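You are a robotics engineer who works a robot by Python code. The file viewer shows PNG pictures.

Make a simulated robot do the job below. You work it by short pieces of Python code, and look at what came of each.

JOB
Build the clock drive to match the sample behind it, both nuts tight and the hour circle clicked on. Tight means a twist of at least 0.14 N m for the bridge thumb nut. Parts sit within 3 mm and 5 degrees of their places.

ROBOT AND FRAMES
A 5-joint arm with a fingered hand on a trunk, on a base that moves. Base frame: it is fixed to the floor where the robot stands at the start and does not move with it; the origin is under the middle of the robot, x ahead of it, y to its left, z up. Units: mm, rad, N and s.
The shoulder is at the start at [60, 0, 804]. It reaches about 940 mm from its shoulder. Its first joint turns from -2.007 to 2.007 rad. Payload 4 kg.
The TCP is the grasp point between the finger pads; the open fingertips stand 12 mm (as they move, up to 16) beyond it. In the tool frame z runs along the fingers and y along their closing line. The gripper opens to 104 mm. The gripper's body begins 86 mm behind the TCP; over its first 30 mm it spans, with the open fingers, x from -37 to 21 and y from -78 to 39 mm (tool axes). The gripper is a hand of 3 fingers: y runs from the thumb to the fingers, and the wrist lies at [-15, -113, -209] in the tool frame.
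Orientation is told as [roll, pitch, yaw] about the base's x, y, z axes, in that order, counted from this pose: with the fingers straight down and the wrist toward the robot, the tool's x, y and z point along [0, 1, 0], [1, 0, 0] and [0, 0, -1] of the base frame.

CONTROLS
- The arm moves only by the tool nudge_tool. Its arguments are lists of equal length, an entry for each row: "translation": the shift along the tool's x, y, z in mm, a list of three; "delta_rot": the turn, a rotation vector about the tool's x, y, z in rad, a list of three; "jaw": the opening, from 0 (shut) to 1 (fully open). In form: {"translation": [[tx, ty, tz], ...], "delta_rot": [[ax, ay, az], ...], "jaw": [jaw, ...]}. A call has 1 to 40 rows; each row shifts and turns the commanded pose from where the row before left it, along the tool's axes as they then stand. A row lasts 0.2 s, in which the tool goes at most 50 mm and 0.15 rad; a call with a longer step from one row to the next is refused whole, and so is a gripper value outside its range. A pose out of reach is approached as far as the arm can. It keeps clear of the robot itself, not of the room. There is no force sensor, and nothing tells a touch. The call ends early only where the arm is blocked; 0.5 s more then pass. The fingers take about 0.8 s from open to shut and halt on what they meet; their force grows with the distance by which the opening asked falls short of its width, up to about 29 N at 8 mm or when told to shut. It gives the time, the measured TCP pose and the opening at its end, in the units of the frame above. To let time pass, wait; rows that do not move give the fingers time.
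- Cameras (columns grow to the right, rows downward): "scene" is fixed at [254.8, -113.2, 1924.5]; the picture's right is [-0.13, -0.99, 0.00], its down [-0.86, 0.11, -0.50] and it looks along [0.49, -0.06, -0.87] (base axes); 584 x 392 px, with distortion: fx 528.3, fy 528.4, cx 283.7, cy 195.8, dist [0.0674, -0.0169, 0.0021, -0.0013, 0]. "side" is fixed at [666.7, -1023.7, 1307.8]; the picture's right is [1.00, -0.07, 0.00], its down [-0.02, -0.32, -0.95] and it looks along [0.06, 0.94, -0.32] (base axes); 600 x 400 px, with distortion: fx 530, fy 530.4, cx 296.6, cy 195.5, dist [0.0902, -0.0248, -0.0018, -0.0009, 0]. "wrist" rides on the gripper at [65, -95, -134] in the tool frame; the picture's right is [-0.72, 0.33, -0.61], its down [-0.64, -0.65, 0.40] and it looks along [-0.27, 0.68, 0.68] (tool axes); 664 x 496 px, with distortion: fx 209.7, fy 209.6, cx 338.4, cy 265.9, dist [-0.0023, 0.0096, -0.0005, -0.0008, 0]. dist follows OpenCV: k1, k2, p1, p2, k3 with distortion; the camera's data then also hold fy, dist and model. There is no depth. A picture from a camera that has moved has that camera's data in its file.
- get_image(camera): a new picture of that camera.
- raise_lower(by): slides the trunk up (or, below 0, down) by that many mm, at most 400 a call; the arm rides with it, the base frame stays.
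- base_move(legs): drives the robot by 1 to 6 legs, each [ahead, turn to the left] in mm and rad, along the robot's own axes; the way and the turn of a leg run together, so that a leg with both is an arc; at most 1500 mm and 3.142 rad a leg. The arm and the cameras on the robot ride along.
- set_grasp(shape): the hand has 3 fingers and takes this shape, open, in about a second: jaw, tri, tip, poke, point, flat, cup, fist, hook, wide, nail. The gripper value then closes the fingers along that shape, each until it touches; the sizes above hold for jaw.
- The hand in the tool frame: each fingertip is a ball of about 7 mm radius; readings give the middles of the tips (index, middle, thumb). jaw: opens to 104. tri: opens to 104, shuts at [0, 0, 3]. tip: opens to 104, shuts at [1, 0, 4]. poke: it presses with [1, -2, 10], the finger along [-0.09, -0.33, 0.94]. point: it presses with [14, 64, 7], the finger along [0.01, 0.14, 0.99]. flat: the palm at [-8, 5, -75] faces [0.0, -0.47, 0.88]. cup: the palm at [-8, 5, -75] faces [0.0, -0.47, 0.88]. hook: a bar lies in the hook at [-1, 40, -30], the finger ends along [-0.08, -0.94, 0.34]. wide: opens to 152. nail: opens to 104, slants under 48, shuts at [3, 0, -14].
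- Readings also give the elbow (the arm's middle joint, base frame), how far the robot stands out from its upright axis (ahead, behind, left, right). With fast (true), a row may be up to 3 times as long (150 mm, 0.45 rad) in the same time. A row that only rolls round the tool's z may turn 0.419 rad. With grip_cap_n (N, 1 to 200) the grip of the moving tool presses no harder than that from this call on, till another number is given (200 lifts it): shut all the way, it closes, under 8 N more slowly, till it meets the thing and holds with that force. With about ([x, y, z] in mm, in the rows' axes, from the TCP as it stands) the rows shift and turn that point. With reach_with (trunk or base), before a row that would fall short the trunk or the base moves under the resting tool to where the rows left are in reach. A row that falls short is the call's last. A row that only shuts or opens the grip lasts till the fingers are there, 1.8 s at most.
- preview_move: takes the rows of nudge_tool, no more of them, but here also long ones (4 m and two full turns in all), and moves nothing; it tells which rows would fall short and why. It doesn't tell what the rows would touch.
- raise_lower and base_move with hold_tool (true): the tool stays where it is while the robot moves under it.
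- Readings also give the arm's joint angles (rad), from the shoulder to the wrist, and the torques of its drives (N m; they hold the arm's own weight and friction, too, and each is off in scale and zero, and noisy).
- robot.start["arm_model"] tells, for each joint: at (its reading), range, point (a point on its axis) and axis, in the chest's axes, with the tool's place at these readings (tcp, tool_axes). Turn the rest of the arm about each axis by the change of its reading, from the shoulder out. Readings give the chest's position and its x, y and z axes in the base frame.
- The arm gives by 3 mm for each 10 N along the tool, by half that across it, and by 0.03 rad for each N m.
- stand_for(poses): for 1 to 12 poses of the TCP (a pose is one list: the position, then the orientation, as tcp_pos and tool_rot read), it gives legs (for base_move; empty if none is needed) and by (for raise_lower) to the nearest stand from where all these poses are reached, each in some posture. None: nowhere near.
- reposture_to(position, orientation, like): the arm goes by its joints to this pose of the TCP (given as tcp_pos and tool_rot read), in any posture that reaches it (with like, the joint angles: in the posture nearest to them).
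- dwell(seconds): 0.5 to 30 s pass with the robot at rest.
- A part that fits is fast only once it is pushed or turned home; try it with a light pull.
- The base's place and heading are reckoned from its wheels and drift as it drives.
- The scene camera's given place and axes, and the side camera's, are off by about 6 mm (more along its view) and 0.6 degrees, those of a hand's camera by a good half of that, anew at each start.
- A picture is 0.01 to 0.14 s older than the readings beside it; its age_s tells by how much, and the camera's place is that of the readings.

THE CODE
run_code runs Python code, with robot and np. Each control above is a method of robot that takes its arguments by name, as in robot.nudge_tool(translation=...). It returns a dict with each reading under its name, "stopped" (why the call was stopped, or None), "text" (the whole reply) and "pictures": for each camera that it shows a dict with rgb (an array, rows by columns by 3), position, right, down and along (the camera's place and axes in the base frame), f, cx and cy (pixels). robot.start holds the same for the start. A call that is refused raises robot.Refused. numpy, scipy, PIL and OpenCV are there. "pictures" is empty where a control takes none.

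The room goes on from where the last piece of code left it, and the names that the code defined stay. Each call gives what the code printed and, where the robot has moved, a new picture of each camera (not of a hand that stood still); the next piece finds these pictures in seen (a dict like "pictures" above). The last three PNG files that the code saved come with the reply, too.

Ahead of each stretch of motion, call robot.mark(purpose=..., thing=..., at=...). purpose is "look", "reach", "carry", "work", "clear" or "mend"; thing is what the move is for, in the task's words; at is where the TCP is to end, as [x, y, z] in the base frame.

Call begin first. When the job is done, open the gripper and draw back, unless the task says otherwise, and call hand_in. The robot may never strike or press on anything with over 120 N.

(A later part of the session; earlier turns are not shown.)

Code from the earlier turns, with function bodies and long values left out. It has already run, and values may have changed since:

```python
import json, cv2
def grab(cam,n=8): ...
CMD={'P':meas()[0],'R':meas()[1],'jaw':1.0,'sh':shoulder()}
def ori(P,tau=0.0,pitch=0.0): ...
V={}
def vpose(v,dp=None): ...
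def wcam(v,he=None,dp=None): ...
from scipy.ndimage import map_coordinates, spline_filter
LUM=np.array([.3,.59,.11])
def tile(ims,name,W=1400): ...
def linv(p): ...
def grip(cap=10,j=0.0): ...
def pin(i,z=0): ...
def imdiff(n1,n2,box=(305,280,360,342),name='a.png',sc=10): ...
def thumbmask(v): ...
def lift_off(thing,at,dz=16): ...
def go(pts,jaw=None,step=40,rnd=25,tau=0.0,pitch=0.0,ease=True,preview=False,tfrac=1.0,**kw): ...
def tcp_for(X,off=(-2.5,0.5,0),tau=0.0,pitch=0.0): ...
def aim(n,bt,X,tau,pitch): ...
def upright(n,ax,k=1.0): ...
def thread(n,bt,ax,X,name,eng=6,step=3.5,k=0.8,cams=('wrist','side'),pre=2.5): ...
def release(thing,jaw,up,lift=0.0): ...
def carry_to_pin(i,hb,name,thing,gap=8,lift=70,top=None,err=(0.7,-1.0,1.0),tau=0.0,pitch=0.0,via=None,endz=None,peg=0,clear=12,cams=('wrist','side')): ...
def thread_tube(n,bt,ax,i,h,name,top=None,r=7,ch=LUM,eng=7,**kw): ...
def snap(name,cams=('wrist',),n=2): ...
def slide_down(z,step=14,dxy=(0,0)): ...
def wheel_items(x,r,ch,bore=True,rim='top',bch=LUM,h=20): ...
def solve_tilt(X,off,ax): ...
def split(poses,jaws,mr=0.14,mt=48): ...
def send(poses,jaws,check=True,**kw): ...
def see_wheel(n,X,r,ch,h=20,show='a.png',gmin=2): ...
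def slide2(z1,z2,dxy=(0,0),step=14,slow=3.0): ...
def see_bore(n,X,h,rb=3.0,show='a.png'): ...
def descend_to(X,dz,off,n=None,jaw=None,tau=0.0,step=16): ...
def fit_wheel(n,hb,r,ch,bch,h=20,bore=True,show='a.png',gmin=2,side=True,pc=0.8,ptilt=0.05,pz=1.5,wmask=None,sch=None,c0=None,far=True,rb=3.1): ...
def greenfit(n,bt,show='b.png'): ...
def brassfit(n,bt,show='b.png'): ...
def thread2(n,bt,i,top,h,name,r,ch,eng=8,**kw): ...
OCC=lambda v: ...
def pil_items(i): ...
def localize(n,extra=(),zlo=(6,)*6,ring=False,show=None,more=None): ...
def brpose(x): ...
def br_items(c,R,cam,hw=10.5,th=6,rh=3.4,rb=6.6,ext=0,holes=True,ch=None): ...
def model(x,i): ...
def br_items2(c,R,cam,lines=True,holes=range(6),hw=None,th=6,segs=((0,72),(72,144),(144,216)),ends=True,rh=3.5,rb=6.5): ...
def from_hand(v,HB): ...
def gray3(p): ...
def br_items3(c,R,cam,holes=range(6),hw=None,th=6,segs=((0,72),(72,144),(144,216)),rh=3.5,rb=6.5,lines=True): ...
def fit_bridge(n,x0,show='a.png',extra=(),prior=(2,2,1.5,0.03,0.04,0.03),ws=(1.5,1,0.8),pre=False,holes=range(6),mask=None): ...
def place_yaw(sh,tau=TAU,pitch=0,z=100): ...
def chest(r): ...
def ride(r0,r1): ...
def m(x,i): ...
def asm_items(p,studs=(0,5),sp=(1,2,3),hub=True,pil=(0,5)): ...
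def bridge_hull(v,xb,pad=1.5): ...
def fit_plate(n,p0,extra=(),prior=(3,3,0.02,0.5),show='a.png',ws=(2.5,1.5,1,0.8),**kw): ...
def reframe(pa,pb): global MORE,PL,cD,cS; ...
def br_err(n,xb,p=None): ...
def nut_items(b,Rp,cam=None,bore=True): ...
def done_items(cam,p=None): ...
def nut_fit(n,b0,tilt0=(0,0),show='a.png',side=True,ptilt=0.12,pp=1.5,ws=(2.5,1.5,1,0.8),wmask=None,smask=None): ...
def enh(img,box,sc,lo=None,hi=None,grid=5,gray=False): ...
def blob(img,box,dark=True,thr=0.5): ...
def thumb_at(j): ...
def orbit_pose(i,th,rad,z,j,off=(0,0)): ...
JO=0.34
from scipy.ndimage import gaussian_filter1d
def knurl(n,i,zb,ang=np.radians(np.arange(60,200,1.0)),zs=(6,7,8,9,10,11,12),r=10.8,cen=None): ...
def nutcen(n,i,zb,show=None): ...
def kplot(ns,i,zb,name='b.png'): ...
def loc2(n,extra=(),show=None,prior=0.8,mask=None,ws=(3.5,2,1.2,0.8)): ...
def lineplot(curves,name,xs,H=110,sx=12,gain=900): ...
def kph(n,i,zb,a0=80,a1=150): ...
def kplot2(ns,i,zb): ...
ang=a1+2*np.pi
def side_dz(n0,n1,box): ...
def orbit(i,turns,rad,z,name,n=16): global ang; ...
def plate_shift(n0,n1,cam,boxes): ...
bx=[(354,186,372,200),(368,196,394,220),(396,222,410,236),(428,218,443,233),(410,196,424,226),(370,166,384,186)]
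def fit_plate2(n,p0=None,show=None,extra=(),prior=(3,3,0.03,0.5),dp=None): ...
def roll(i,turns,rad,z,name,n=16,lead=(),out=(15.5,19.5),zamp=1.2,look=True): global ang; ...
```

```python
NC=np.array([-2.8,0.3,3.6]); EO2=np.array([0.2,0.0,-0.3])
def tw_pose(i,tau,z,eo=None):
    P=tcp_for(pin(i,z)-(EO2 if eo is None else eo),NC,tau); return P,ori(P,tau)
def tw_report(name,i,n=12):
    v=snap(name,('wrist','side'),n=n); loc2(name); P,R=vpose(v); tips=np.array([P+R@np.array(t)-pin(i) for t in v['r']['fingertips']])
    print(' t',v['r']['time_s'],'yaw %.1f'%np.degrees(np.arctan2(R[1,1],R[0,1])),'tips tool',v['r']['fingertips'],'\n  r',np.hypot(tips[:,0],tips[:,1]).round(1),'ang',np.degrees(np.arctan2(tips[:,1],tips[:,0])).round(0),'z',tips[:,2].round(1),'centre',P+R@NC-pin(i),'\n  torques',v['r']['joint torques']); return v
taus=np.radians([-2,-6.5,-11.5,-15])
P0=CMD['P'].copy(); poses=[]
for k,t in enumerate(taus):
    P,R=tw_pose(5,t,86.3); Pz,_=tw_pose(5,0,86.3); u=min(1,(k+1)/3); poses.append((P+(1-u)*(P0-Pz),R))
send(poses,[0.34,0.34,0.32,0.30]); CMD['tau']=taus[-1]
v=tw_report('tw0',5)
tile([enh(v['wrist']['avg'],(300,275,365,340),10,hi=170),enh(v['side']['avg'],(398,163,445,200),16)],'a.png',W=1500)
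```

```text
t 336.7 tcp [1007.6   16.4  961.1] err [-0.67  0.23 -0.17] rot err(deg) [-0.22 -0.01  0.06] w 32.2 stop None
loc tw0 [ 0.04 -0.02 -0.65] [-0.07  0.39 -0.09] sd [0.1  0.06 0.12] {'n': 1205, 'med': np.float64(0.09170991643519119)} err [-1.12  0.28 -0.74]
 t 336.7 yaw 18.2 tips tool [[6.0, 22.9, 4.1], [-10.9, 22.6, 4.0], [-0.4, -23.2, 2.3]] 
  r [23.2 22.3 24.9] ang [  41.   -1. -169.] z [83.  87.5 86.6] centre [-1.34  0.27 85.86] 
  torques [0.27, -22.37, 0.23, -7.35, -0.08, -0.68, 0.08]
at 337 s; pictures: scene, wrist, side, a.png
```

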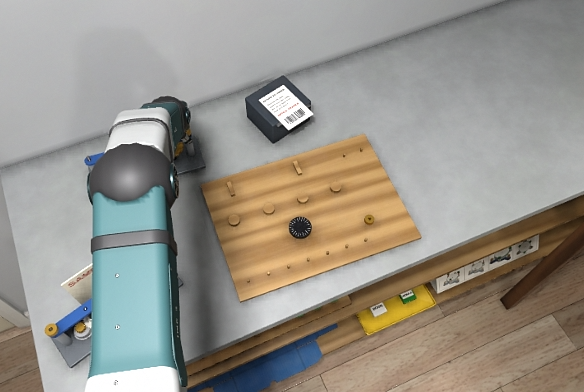

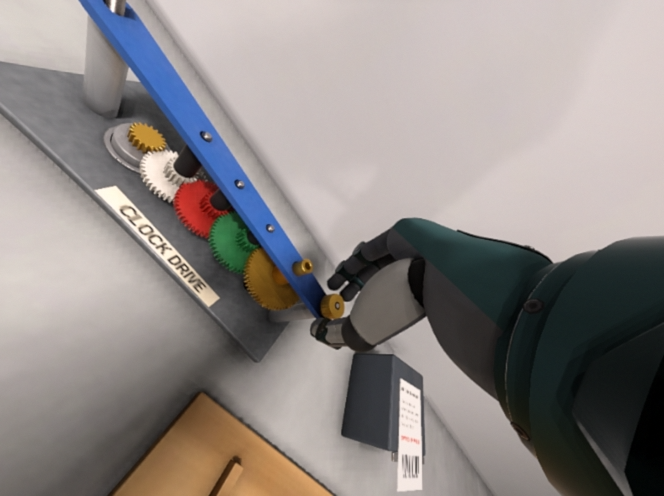

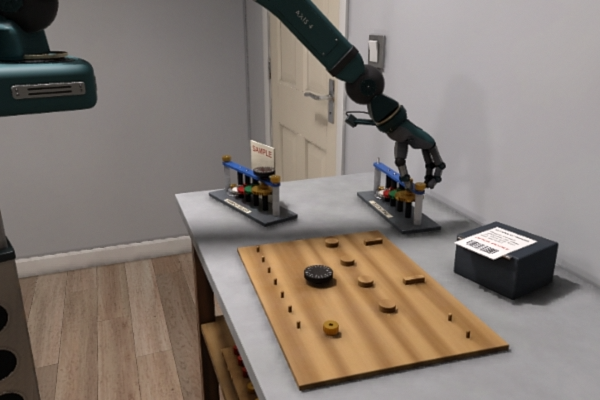

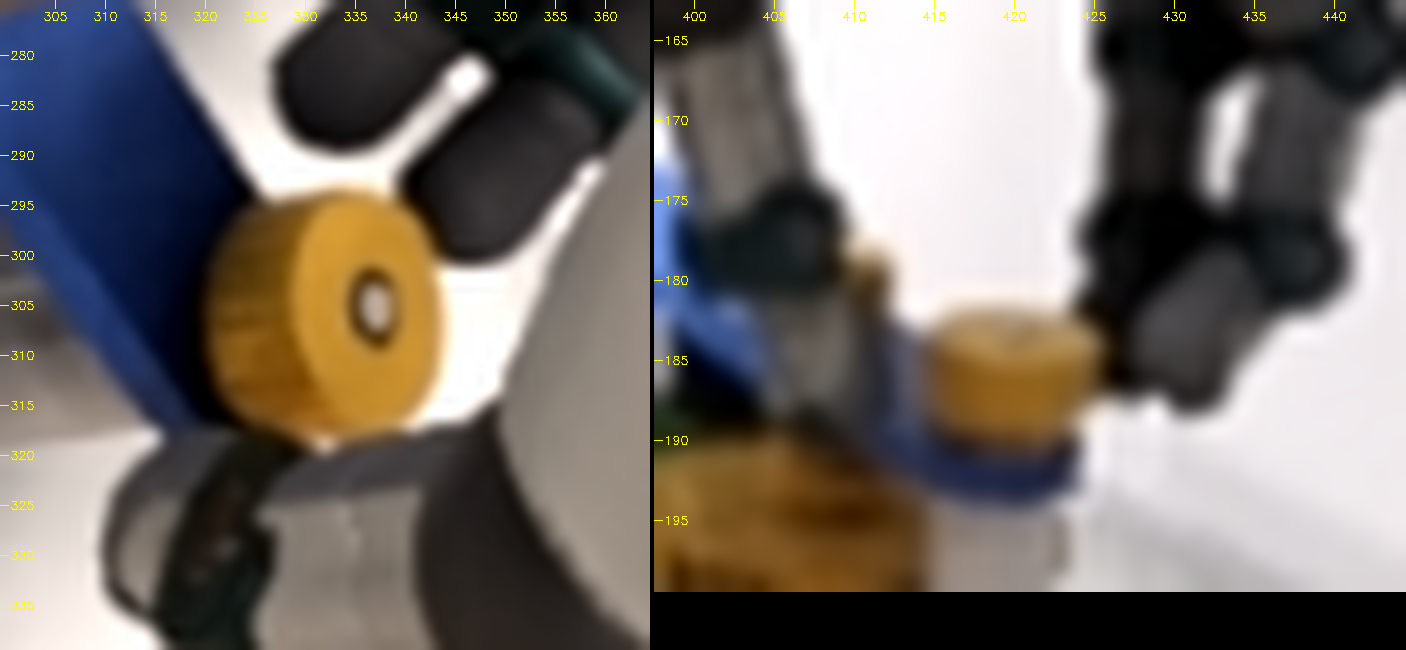

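```python
EO2=np.array([-0.7,0.2,-0.7])
robot.mark(purpose='work',thing='thumb nut',at=tw_pose(5,np.radians(15),86.3)[0].round().tolist())
send([tw_pose(5,taus[-1],86.3)],[0.24],check=False,quiet=True)
grip(22)
v=tw_report('tw1',5)
for k,t in enumerate([-10,-5]):
    send([tw_pose(5,np.radians(t),86.3)],[0.0],check=False,quiet=True); CMD['tau']=np.radians(t)
    v=tw_report(f'tw{k+2}',5)
def kplot3(ns,i,zb=76.0,a0=60,a1=175):
    cur=[]
    for n in ns:
        a,K=knurl(n,i,zb,ang=np.radians(np.arange(a0-15,a1+15,1.0)),zs=(7,8,9,10,11),cen=nutcen(n,i,zb)); k=np.log(np.maximum(K,0.1)).mean(0); k=k-gaussian_filter1d(k,5)
        cur.append((n,k[15:-15]))
    lineplot(cur,'b.png',a[15:-15],gain=500,sx=10)
kplot3(['nv6','tw0','tw1','tw2','tw3'],5)
tile([enh(V[n]['wrist']['avg'],(305,278,360,335),8,hi=150) for n in ('tw1','tw2','tw3')]+[enh(V[n]['side']['avg'],(398,163,445,200),9) for n in ('tw1','tw2','tw3')],'a.png',W=1400)
print(plate_shift('nv3','tw3','side',bx))
```

```text
t 338.1 tcp [1008.6   15.4  961.3] err [-0.57 -0.57 -0.37] rot err(deg) [-0.15 -0.01  0.09] w 20.2 stop None
[[5.7, 19.2, 4.2], [-11.2, 14.0, 4.4], [-0.3, -21.6, 2.6]]
loc tw1 [-0.19  0.59 -0.27] [-0.04  0.42 -0.14] sd [0.1  0.06 0.12] {'n': 1228, 'med': np.float64(0.0875057246821109)} err [-0.69  0.33 -0.27]
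 t 338.1 yaw 18.1 tips tool [[5.7, 19.2, 4.2], [-11.2, 14.0, 4.4], [-0.3, -21.6, 2.6]] 
  r [20.6 16.  22.1] ang [  42.  -13. -169.] z [83.9 88.1 87.1] centre [-0.01  0.13 86.72] 
  torques [0.18, -21.44, 0.27, -6.39, -0.07, -0.25, 0.04]
loc tw2 [ 0.15  0.41 -0.65] [-0.16  0.39  0.05] sd [0.09 0.07 0.12] {'n': 1280, 'med': np.float64(0.0910034806099895)} err [-0.66  0.94 -1.04]
 t 339.1 yaw 11.8 tips tool [[5.7, 13.0, 2.5], [-10.7, 14.2, 3.3], [0.0, -15.0, 1.7]] 
  r [15.9 15.7 15.6] ang [ 48. -15. 178.] z [85.5 87.5 87.4] centre [ 0.01  0.74 85.95] 
  torques [0.68, -22.48, 0.32, -7.3, -0.05, -0.78, 0.04]
loc tw3 [ 0.42  0.9  -0.66] [-0.05  0.43 -0.15] sd [0.09 0.07 0.13] {'n': 1326, 'med': np.float64(0.09055971895153755)} err [-0.43  1.29 -1.53]
 t 339.9 yaw 5.1 tips tool [[5.7, 13.0, 2.5], [-10.9, 13.3, 2.9], [-1.1, -15.4, 2.3]] 
  r [16.2 15.1 15.6] ang [ 42. -22. 175.] z [85.7 86.8 86.7] centre [ 0.26  1.08 85.48] 
  torques [1.33, -22.99, 0.37, -7.73, -0.04, -1.11, -0.02]
[[-0.0, 0.0], [-0.01, 0.0], [0.2, -0.37], [-0.18, -0.0], [0.0, 0.01], [0.0, -0.0]]
at 340 s; pictures: scene, wrist, side, b.png, a.png
```

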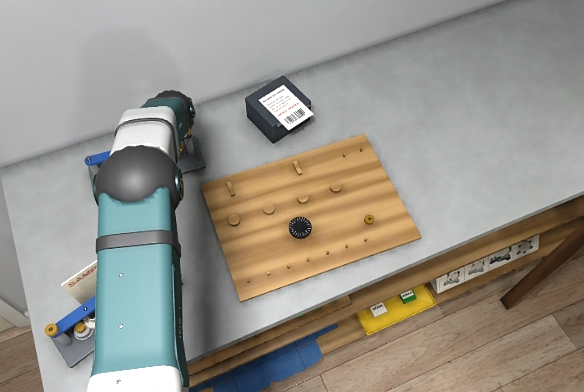

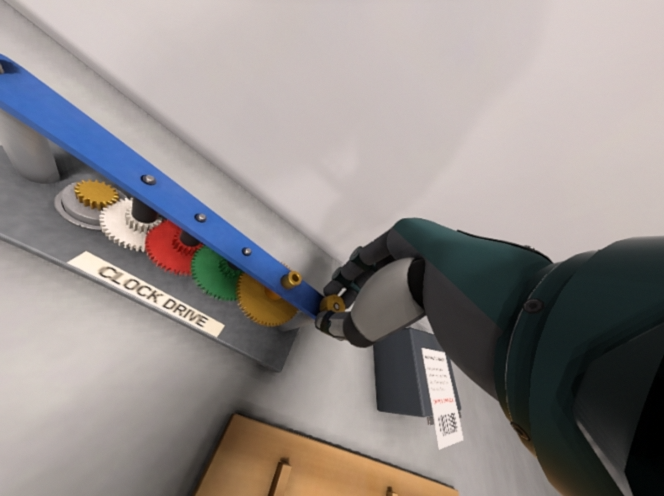

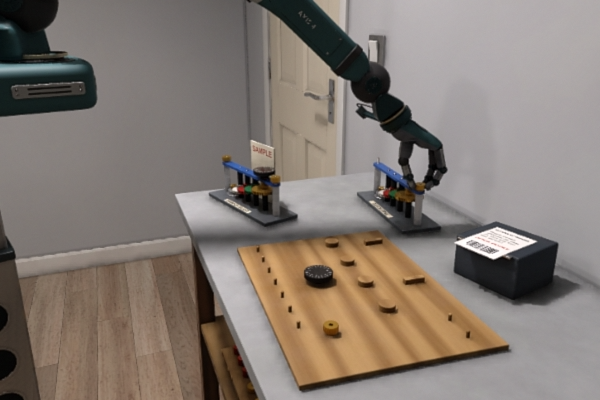

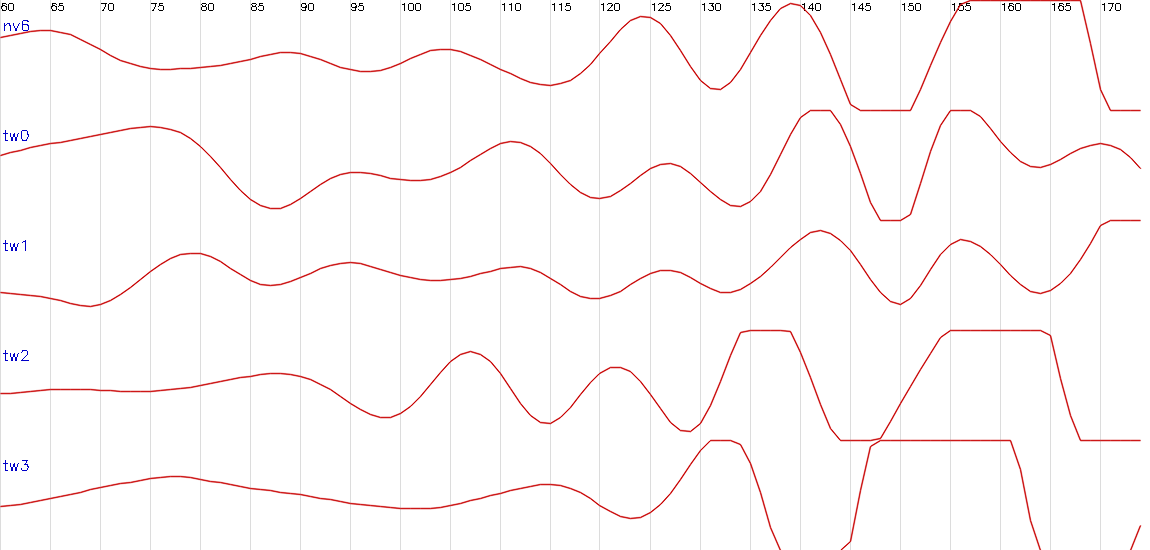

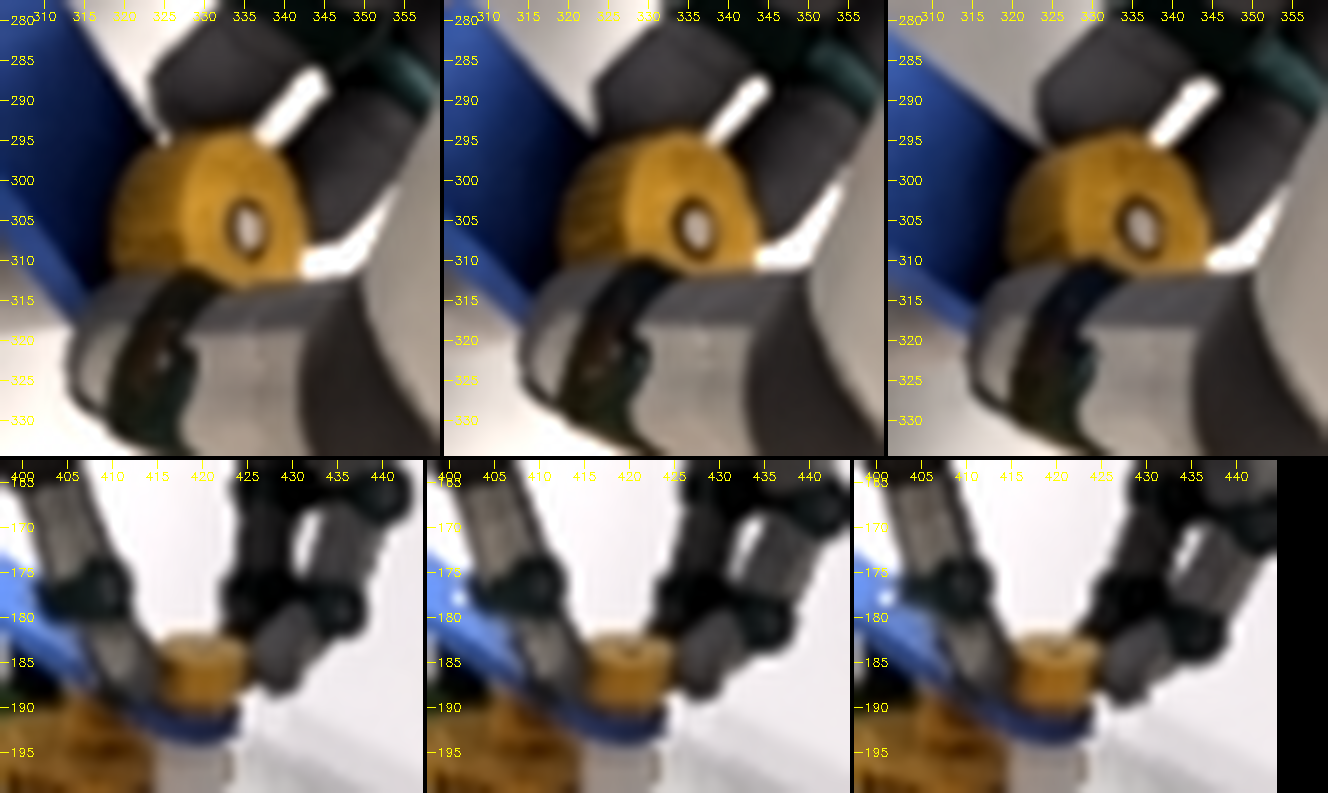

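```python
for k,t in enumerate([0,5,10,15]):
    send([tw_pose(5,np.radians(t),86.6)],[0.0],check=False,quiet=True); CMD['tau']=np.radians(t)
    v=tw_report(f'tw{k+4}',5)
kplot3(['tw3','tw4','tw5','tw6','tw7'],5,a0=40,a1=150)
tile([enh(V[n]['wrist']['avg'],(305,278,360,335),8,hi=150) for n in ('tw5','tw6','tw7')]+[enh(V[n]['side']['avg'],(398,163,445,200),9) for n in ('tw5','tw6','tw7')],'a.png',W=1400)
print(plate_shift('nv3','tw7','side',bx))
```

```text
loc tw4 [ 1.33  0.97 -0.84] [-0.07  0.43 -0.1 ] sd [0.09 0.08 0.14] {'n': 1224, 'med': np.float64(0.11812293563501747)} err [-0.02  1.3  -1.3 ]
 t 340.7 yaw -2.0 tips tool [[6.1, 11.8, 3.4], [-11.3, 12.2, 3.7], [0.3, -16.2, 2.3]] 
  r [15.7 14.5 16.4] ang [ 38. -33. 163.] z [86.2 85.9 87.3] centre [ 0.67  1.09 86.01] 
  torques [2.46, -23.67, 0.2, -7.81, -0.05, -0.75, -0.04]
loc tw5 [ 0.69  0.57 -1.7 ] [-0.18  0.15  0.15] sd [0.09 0.11 0.15] {'n': 1219, 'med': np.float64(0.1097979453052096)} err [ 0.51  0.84 -2.17]
 t 341.4 yaw -8.7 tips tool [[6.1, 11.8, 3.4], [-11.3, 12.2, 3.7], [0.3, -16.2, 2.3]] 
  r [15.9 15.1 15.9] ang [ 29. -39. 158.] z [86.1 84.3 86.7] centre [ 1.21  0.62 85.14] 
  torques [3.28, -24.55, 0.2, -7.79, -0.04, -1.19, 0.01]
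loc tw6 [ 0.8   0.96 -1.47] [-0.17  0.2   0.16] sd [0.08 0.09 0.16] {'n': 1170, 'med': np.float64(0.13288514409791674)} err [ 0.66  0.56 -2.53]
 t 342.0 yaw -15.3 tips tool [[6.1, 11.8, 3.4], [-12.2, 12.2, 2.8], [0.3, -16.2, 2.3]] 
  r [15.8 15.8 15.7] ang [ 21. -49. 152.] z [86.5 84.  86.5] centre [ 1.38  0.34 84.78] 
  torques [3.24, -23.96, 0.27, -7.61, -0.05, -1.27, 0.05]
loc tw7 [ 0.95 -0.12 -1.51] [-0.14  0.28  0.05] sd [0.08 0.09 0.17] {'n': 1150, 'med': np.float64(0.13378404623726017)} err [ 0.82  0.59 -1.95]
 t 342.8 yaw -21.9 tips tool [[6.1, 11.8, 3.4], [-11.7, 12.2, 3.6], [-1.8, -15.3, 3.0]] 
  r [15.9 15.3 14.4] ang [ 15. -52. 151.] z [87.9 83.1 86.1] centre [ 1.54  0.38 85.35] 
  torques [2.47, -23.32, 0.23, -8.02, -0.06, -1.16, 0.07]
[[-0.0, 0.01], [0.02, 0.01], [0.11, 0.16], [-0.12, 0.08], [-0.01, -0.01], [0.04, -0.22]]
at 343 s; pictures: scene, wrist, side, b.png, a.png
```

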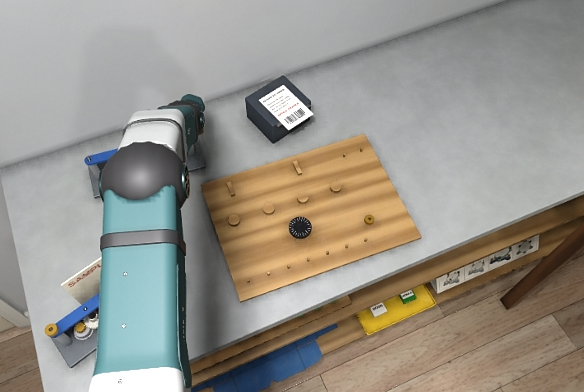

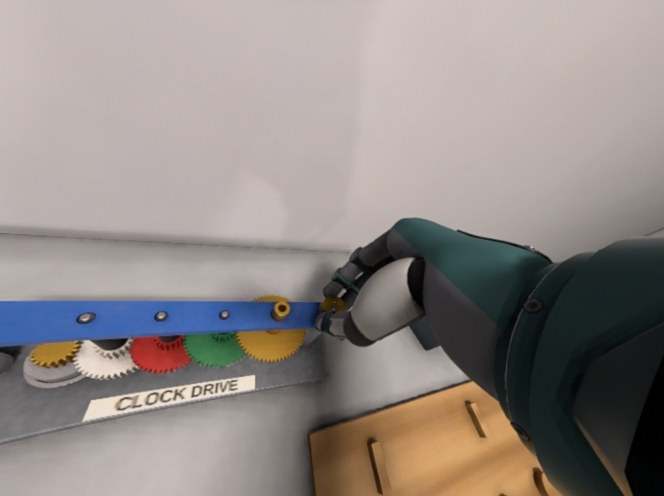

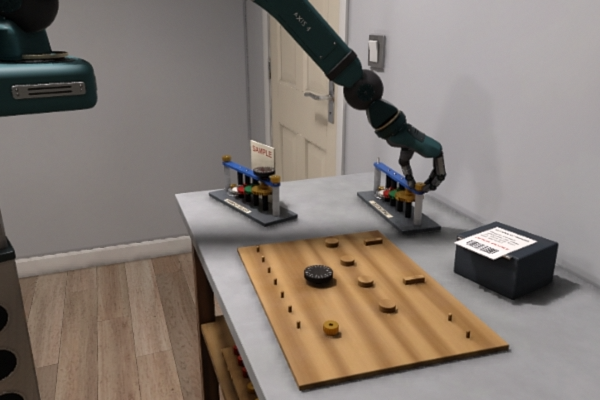

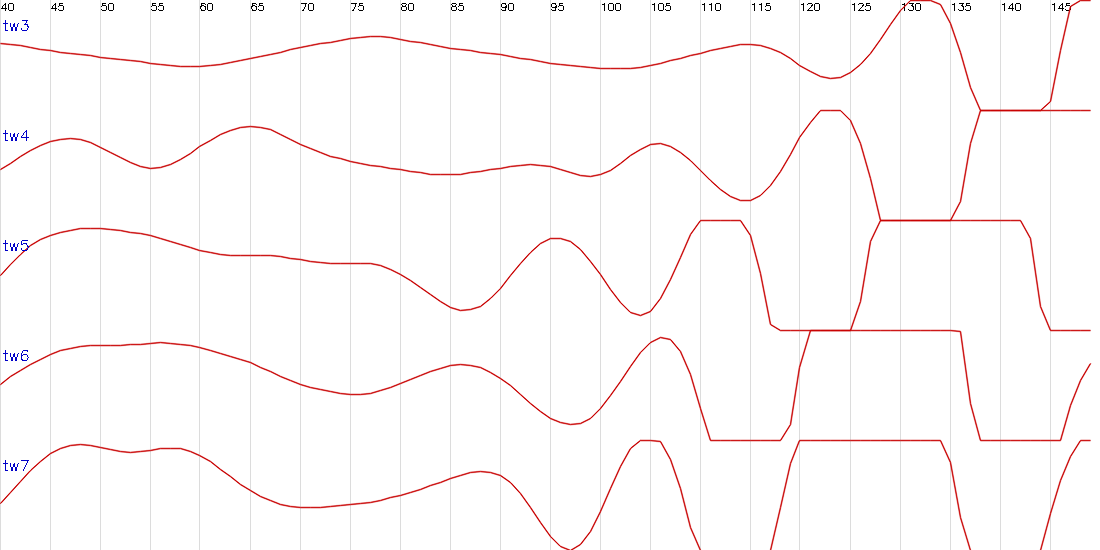

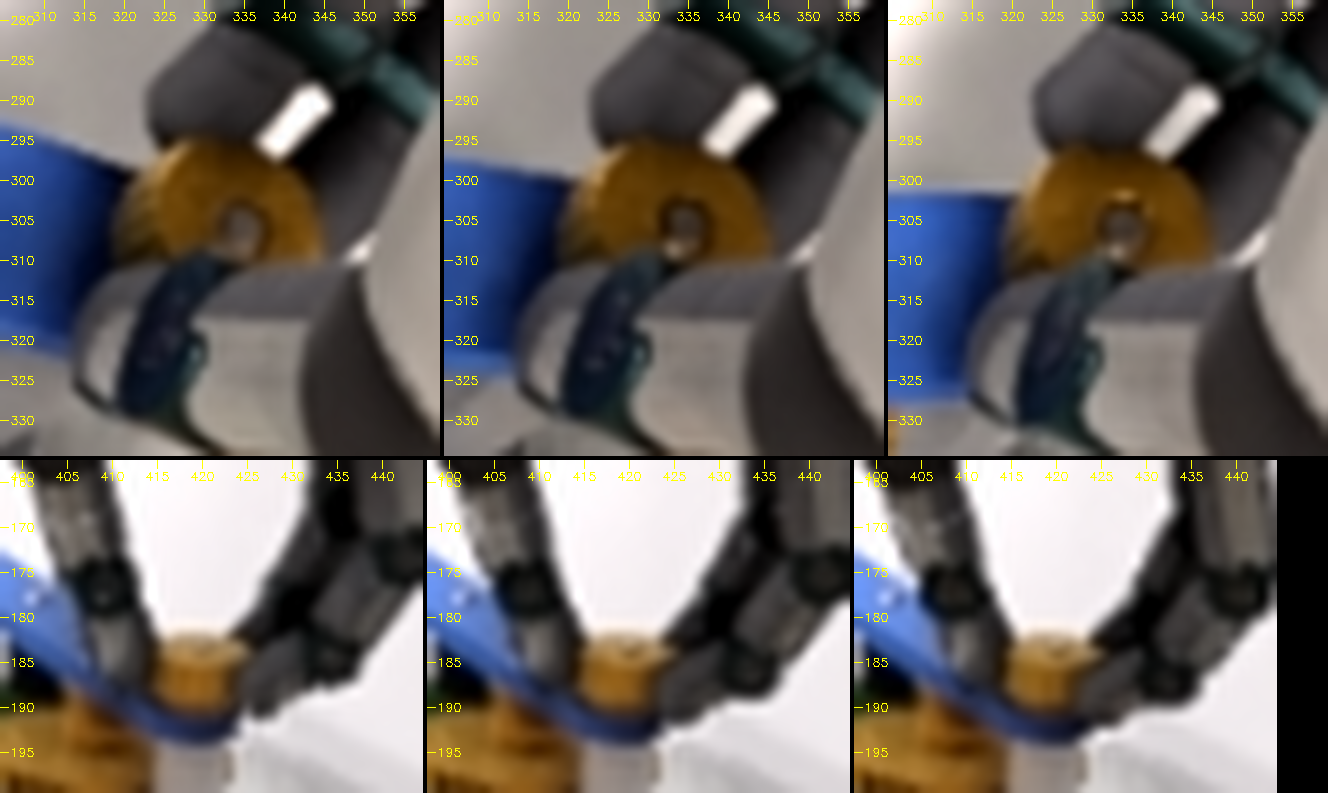

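```python
def wind_back(i,t1,z=86.5,name=None,jaw=0.29):
    t0=CMD['tau']; n=int(np.ceil(abs(t1-t0)/np.radians(4.4)))
    poses=[(CMD['P'],CMD['R'])]*2+[tw_pose(i,t,z) for t in np.linspace(t0,t1,n+1)[1:]]
    send(poses,[0.22,jaw]+[jaw]*n,check=False,quiet=True); CMD['tau']=t1
    return tw_report(name,i,n=20)
EO2=np.array([-0.5,0.2,-0.7])
v=wind_back(5,np.radians(-15),name='tx0')
def ribphase(n,i,a0,a1,zb=76.0):
    a,K=knurl(n,i,zb,ang=np.radians(np.arange(a0-15,a1+15,1.0)),zs=(6.5,7.5,8.5,9.5,10.5,11.5),cen=nutcen(n,i,zb)); k=np.log(np.maximum(K,0.1)).mean(0); k=k-gaussian_filter1d(k,5)
    a=a[15:-15]; k=k[15:-15]; w=np.hanning(len(a)); z=np.sum(k*w*np.exp(-24j*np.radians(a)))/w.sum(); return round(float(-np.angle(z)/24*57.3)%15,1),round(float(abs(z))*100,1)
print([(n,ribphase(n,5,100,160)) for n in ('tw0','tw1','tx0')],side_dz('tw0','tx0',(416,177,424,187)),plate_shift('tw0','tx0','side',bx))
kplot3(['tw0','tw1','tx0'],5)
tile([enh(V[n]['wrist']['avg'],(312,286,352,322),16,hi=130) for n in ('tw0','tx0')],'a.png',W=1400)
```

```text
loc tx0 [ 0.19  1.32 -1.  ] [-0.17  0.19  0.04] sd [0.1  0.08 0.12] {'n': 1200, 'med': np.float64(0.09519395464238373)} err [-0.09  0.78 -0.2 ]
 t 345.9 yaw 18.4 tips tool [[5.6, 21.6, 4.2], [-11.0, 21.8, 3.9], [-0.4, -22.8, 3.4]] 
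  r [23.4 23.3 22.7] ang [  39.   -1. -169.] z [84.3 88.9 86.5] centre [ 0.42  0.57 87.02] 
  torques [-0.17, -22.68, 0.2, -6.84, -0.05, -0.67, 0.08]
[('tw0', (6.3, 3.3)), ('tw1', (5.9, 1.9)), ('tx0', (6.4, 3.6))] [0.22 0.05] [[0.0, 0.0], [0.01, 0.0], [-0.04, 0.05], [0.05, 0.03], [-0.01, -0.01], [0.03, -0.25]]
at 346 s; pictures: scene, wrist, side, b.png, a.png
```

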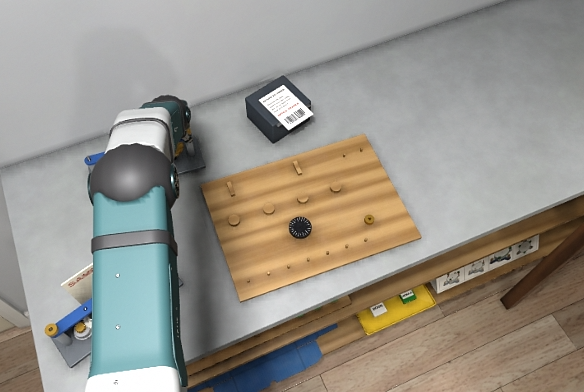

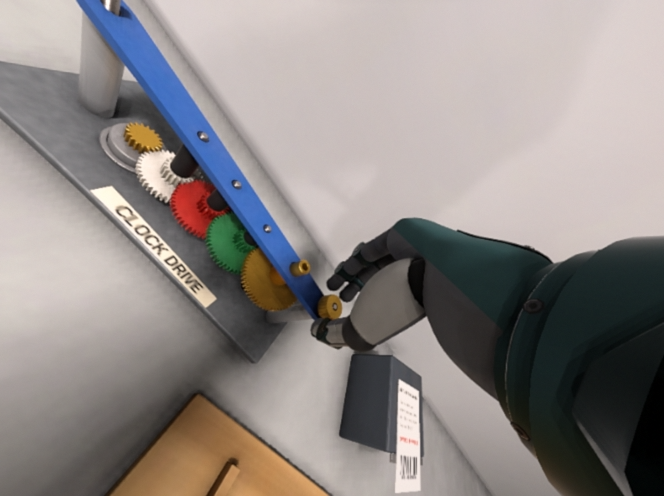

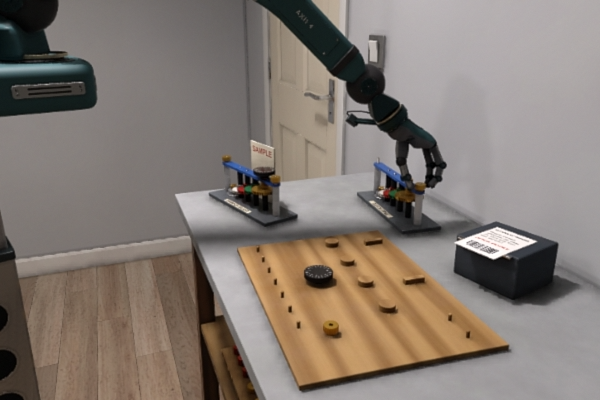

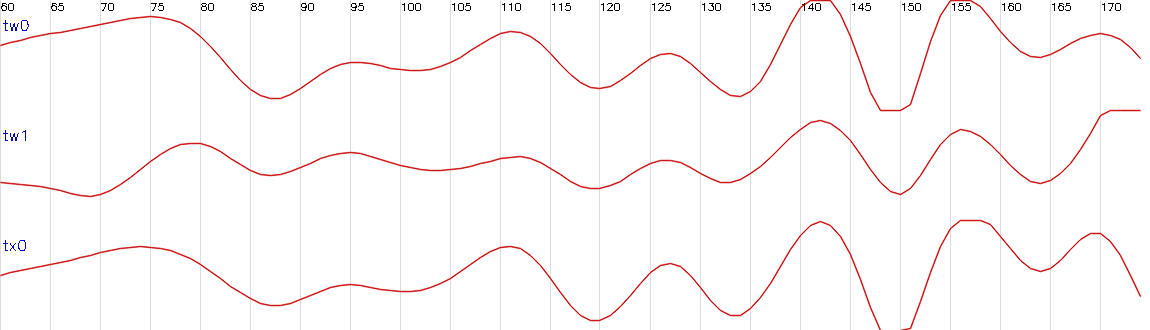

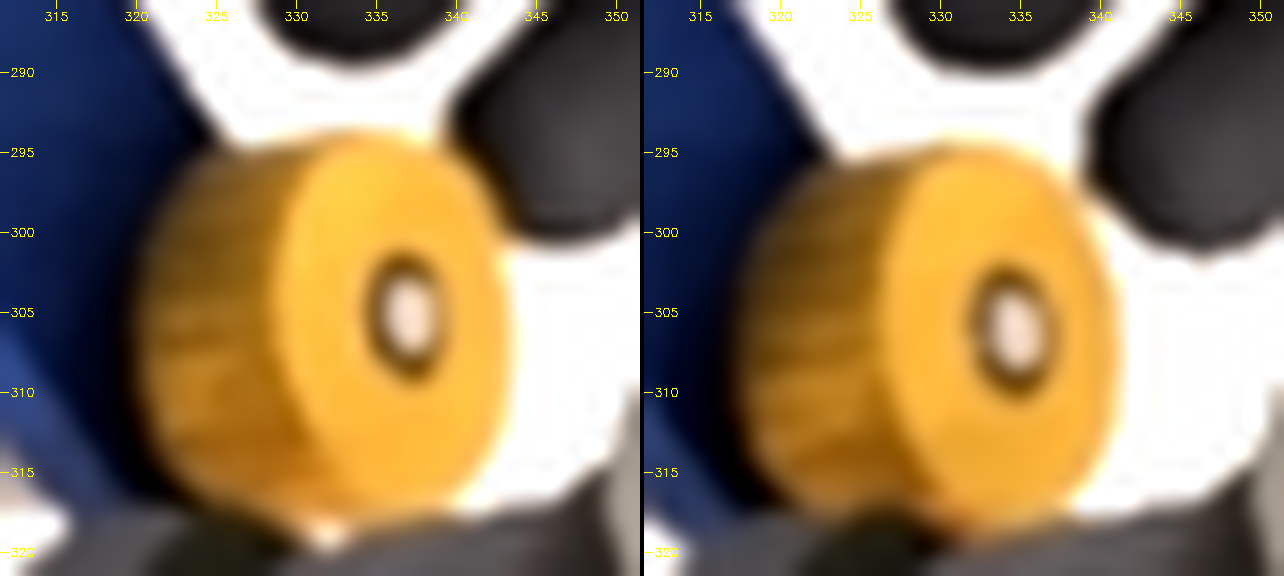

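```python
V['tx0']['wrist']=grab('wrist',40)
def topview(n,i,zb=76.0,sc=20,gain=12):
    v=V[n]; c=nutcen(n,i,zb); cam=wcam(v); g=linv(v['wrist'])@LUM
    u=np.arange(-12,12,1/sc*1.0); X,Y=np.meshgrid(-u,-u,indexing='ij')
    p=cam.proj(c+np.c_[X.ravel(),Y.ravel(),np.full(X.size,14)]); im=np.log(np.maximum(map_coordinates(g,[p[:,1],p[:,0]],order=3),0.1)).reshape(X.shape)
    rr=np.hypot(X,Y); m=np.median(im[(rr>5)&(rr<9)]); out=np.clip(128+(im-m)*gain*100,0,255).astype(np.uint8)
    out=np.repeat(out[...,None],3,2); cv2.putText(out,n,(5,20),0,0.6,(255,255,0),1); return out
tile([topview(n,5,zb,sc=14,gain=8) for n,zb in (('nu7',80.2),('nv0',79.7),('nv3',78.2),('nv5',76),('nv6',76),('tw0',76),('tw1',76),('tx0',76))],'a.png',W=1400)
```

```text
at 346 s; pictures: a.png
```

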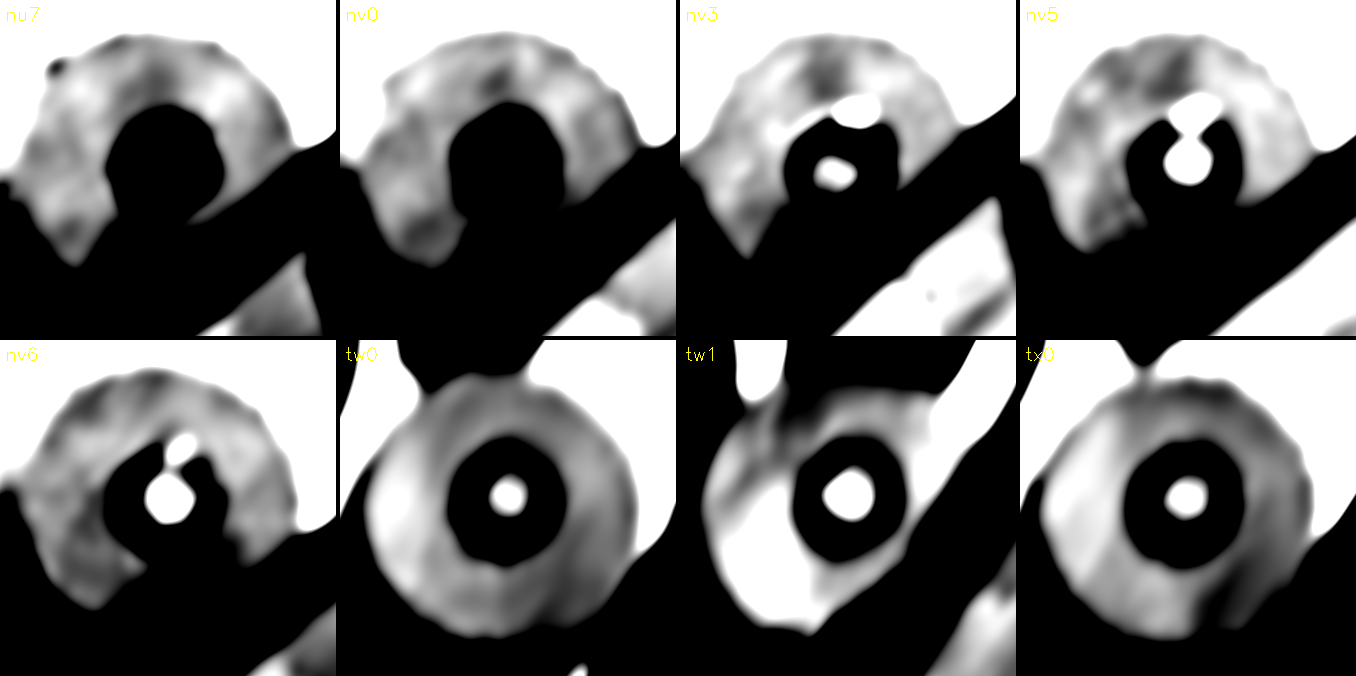

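```python
EO2=np.array([-0.2,0.5,-0.6])
send([(CMD['P'],CMD['R'])]*2,[0.0,0.0],check=False,quiet=True,grip_cap_n=22)
v=tw_report('tx1',5,n=6)
for k,t in enumerate([-9,-3,3,9]):
    send([tw_pose(5,np.radians(t-3),86.7),tw_pose(5,np.radians(t),86.7)],[0.0]*2,check=False,quiet=True); CMD['tau']=np.radians(t)
    v=tw_report(f'tx{k+2}',5)
    if abs(v['r']['fingertips'][2][0])>6: break
ns=[n for n in ('tx1','tx2','tx3','tx4','tx5') if n in V]
kplot3(['tx0']+ns,5,a0=50,a1=160)
tile([enh(V[n]['wrist']['avg'],(305,278,360,335),8,hi=150) for n in ns],'a.png',W=1400)
print(plate_shift('nv3',ns[-1],'side',bx))
```

```text
loc tx1 [ 0.19  0.57 -0.81] [-0.15  0.18  0.03] sd [0.11 0.09 0.12] {'n': 1191, 'med': np.float64(0.09869957260087434)} err [-0.47  1.14 -1.11]
 t 347.2 yaw 18.3 tips tool [[4.6, 12.8, 2.6], [-12.6, 12.9, 3.3], [0.2, -15.5, 1.6]] 
  r [15.3 15.5 16.1] ang [  51.  -15. -177.] z [85.1 88.9 87.2] centre [ 0.03  0.94 86.1 ] 
  torques [0.75, -23.79, 0.27, -7.45, -0.04, -1.12, 0.01]
loc tx2 [-0.3   1.36 -0.81] [-0.21  0.17  0.14] sd [0.09 0.08 0.13] {'n': 1247, 'med': np.float64(0.08630466895004157)} err [ 0.09  2.14 -1.48]
 t 348.1 yaw 10.5 tips tool [[6.0, 12.4, 2.9], [-11.4, 12.9, 4.4], [-0.7, -16.2, 1.1]] 
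  r [16.4 15.  16.4] ang [ 50. -18. 176.] z [85.2 86.4 87.9] centre [ 0.3   1.64 85.82] 
  torques [1.47, -23.12, 0.34, -6.81, -0.08, -0.85, -0.06]
loc tx3 [ 0.21  0.57 -0.66] [-0.21  0.2   0.15] sd [0.09 0.1  0.14] {'n': 1241, 'med': np.float64(0.08614363637236837)} err [ 0.23  2.1  -1.77]
 t 348.9 yaw 2.5 tips tool [[7.2, 10.3, 2.8], [-12.2, 12.9, 4.3], [-3.2, -15.9, 1.6]] 
  r [15.7 15.3 15.7] ang [ 50. -28. 178.] z [85.8 85.4 87.5] centre [ 0.45  1.59 85.54] 
  torques [2.01, -23.16, 0.42, -7.02, -0.05, -0.94, 0.07]
loc tx4 [ 0.33  0.94 -0.79] [-0.15  0.19  0.13] sd [0.09 0.1  0.15] {'n': 1206, 'med': np.float64(0.11517617397209147)} err [ 0.29  1.26 -1.69]
 t 349.7 yaw -6.1 tips tool [[6.4, 11.5, 3.6], [-12.3, 13.4, 3.8], [-1.2, -15.1, 1.8]] 
  r [15.3 16.1 15.2] ang [ 35. -39. 165.] z [86.1 85.  87.5] centre [ 0.5   0.75 85.62] 
  torques [1.81, -23.9, 0.2, -8.22, -0.05, -1.05, 0.09]
loc tx5 [ 0.92 -0.04 -1.25] [-0.17  0.25  0.11] sd [0.08 0.1  0.16] {'n': 1169, 'med': np.float64(0.12879278608645378)} err [ 0.1   0.61 -2.24]
 t 350.5 yaw -14.4 tips tool [[6.4, 11.5, 3.6], [-12.7, 12.4, 3.0], [-1.2, -15.1, 1.8]] 
  r [14.7 15.7 15.2] ang [ 25. -53. 160.] z [86.5 84.1 87.1] centre [ 0.29  0.1  85.06] 
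  torques [2.32, -24.37, 0.28, -7.76, -0.07, -1.17, 0.06]
[[-0.01, 0.0], [0.02, 0.02], [0.17, 0.14], [-0.08, 0.01], [-0.01, -0.01], [0.05, -0.21]]
at 350 s; pictures: scene, wrist, side, b.png, a.png
```

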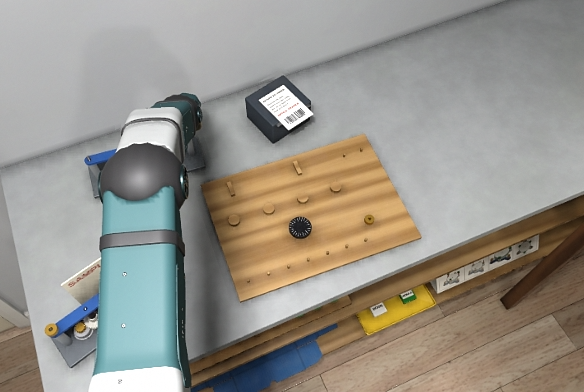

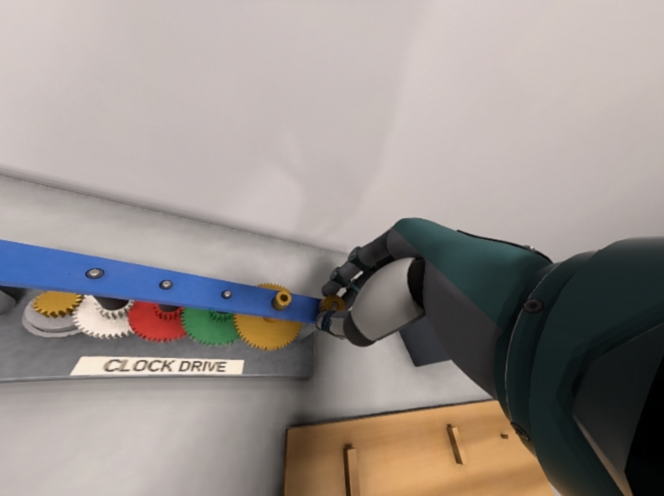

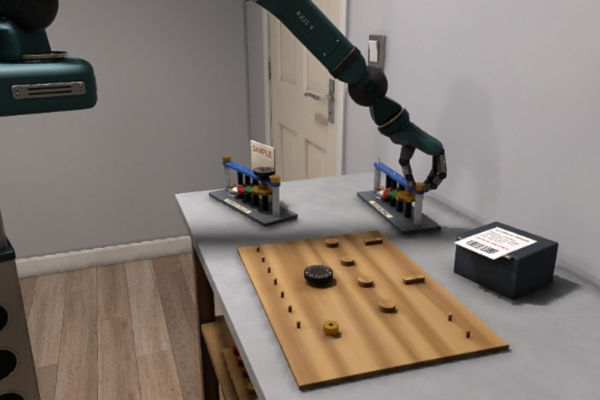

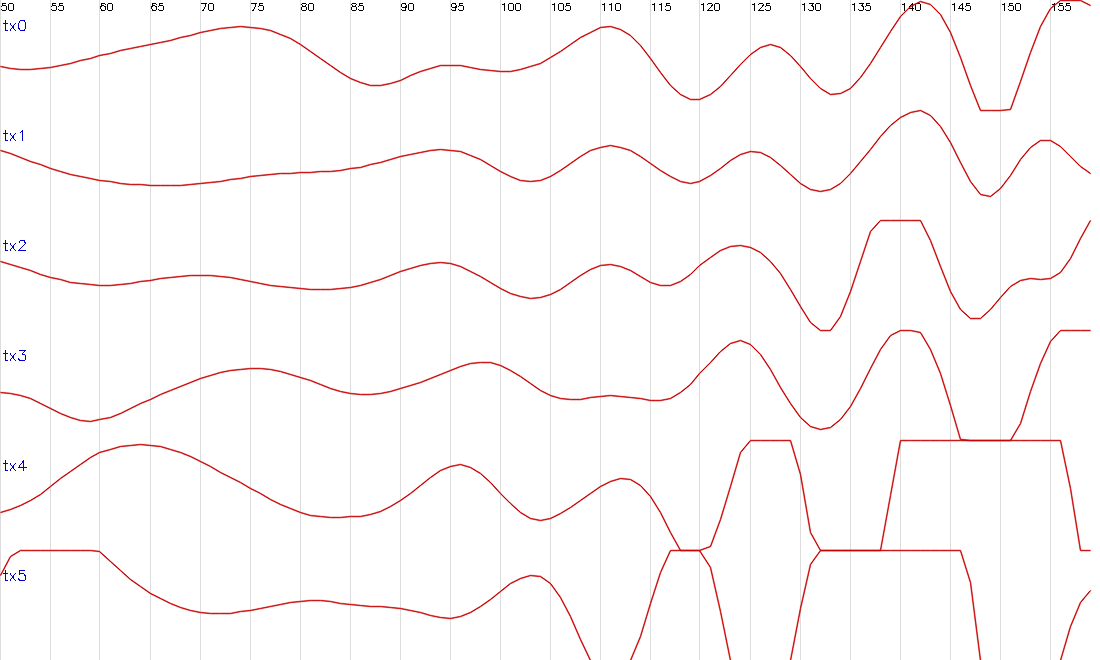

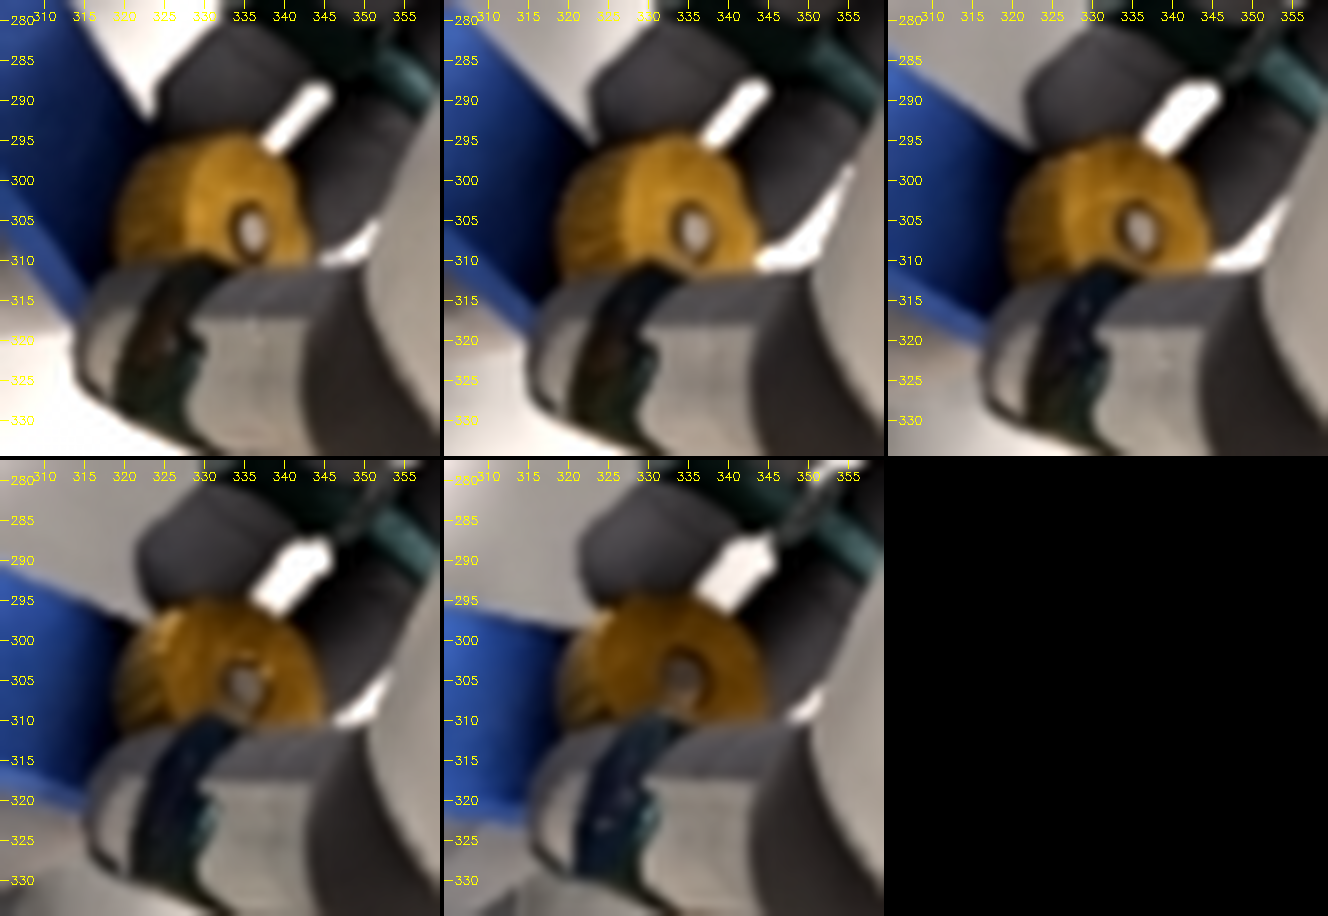

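```python
v=wind_back(5,np.radians(-15),name='ty0')
print([(n,ribphase(n,5,100,160)) for n in ('tw0','tx0','ty0')],side_dz('tw0','ty0',(416,177,424,187)),plate_shift('tw0','ty0','side',bx))
kplot3(['tw0','tx0','ty0'],5)
```

```text
loc ty0 [ 0.23  1.89 -0.71] [-0.2   0.2   0.07] sd [0.1  0.08 0.12] {'n': 1192, 'med': np.float64(0.09061169284001544)} err [-0.52 -0.19 -0.37]
 t 353.4 yaw 18.3 tips tool [[6.1, 22.0, 4.4], [-11.4, 21.6, 3.1], [-0.4, -23.2, 2.6]] 
  r [22.6 22.5 24.1] ang [  39.   -4. -166.] z [83.6 89.5 87.1] centre [-0.32 -0.7  86.74] 
  torques [-0.08, -22.47, 0.23, -7.38, -0.07, -0.65, 0.02]
[('tw0', (6.3, 3.3)), ('tx0', (6.5, 3.5)), ('ty0', (6.6, 2.8))] [0.24 0.02] [[-0.01, 0.0], [0.01, 0.01], [-0.02, 0.04], [0.15, 0.09], [-0.01, -0.01], [0.03, -0.23]]
at 353 s; pictures: scene, wrist, side, b.png
```

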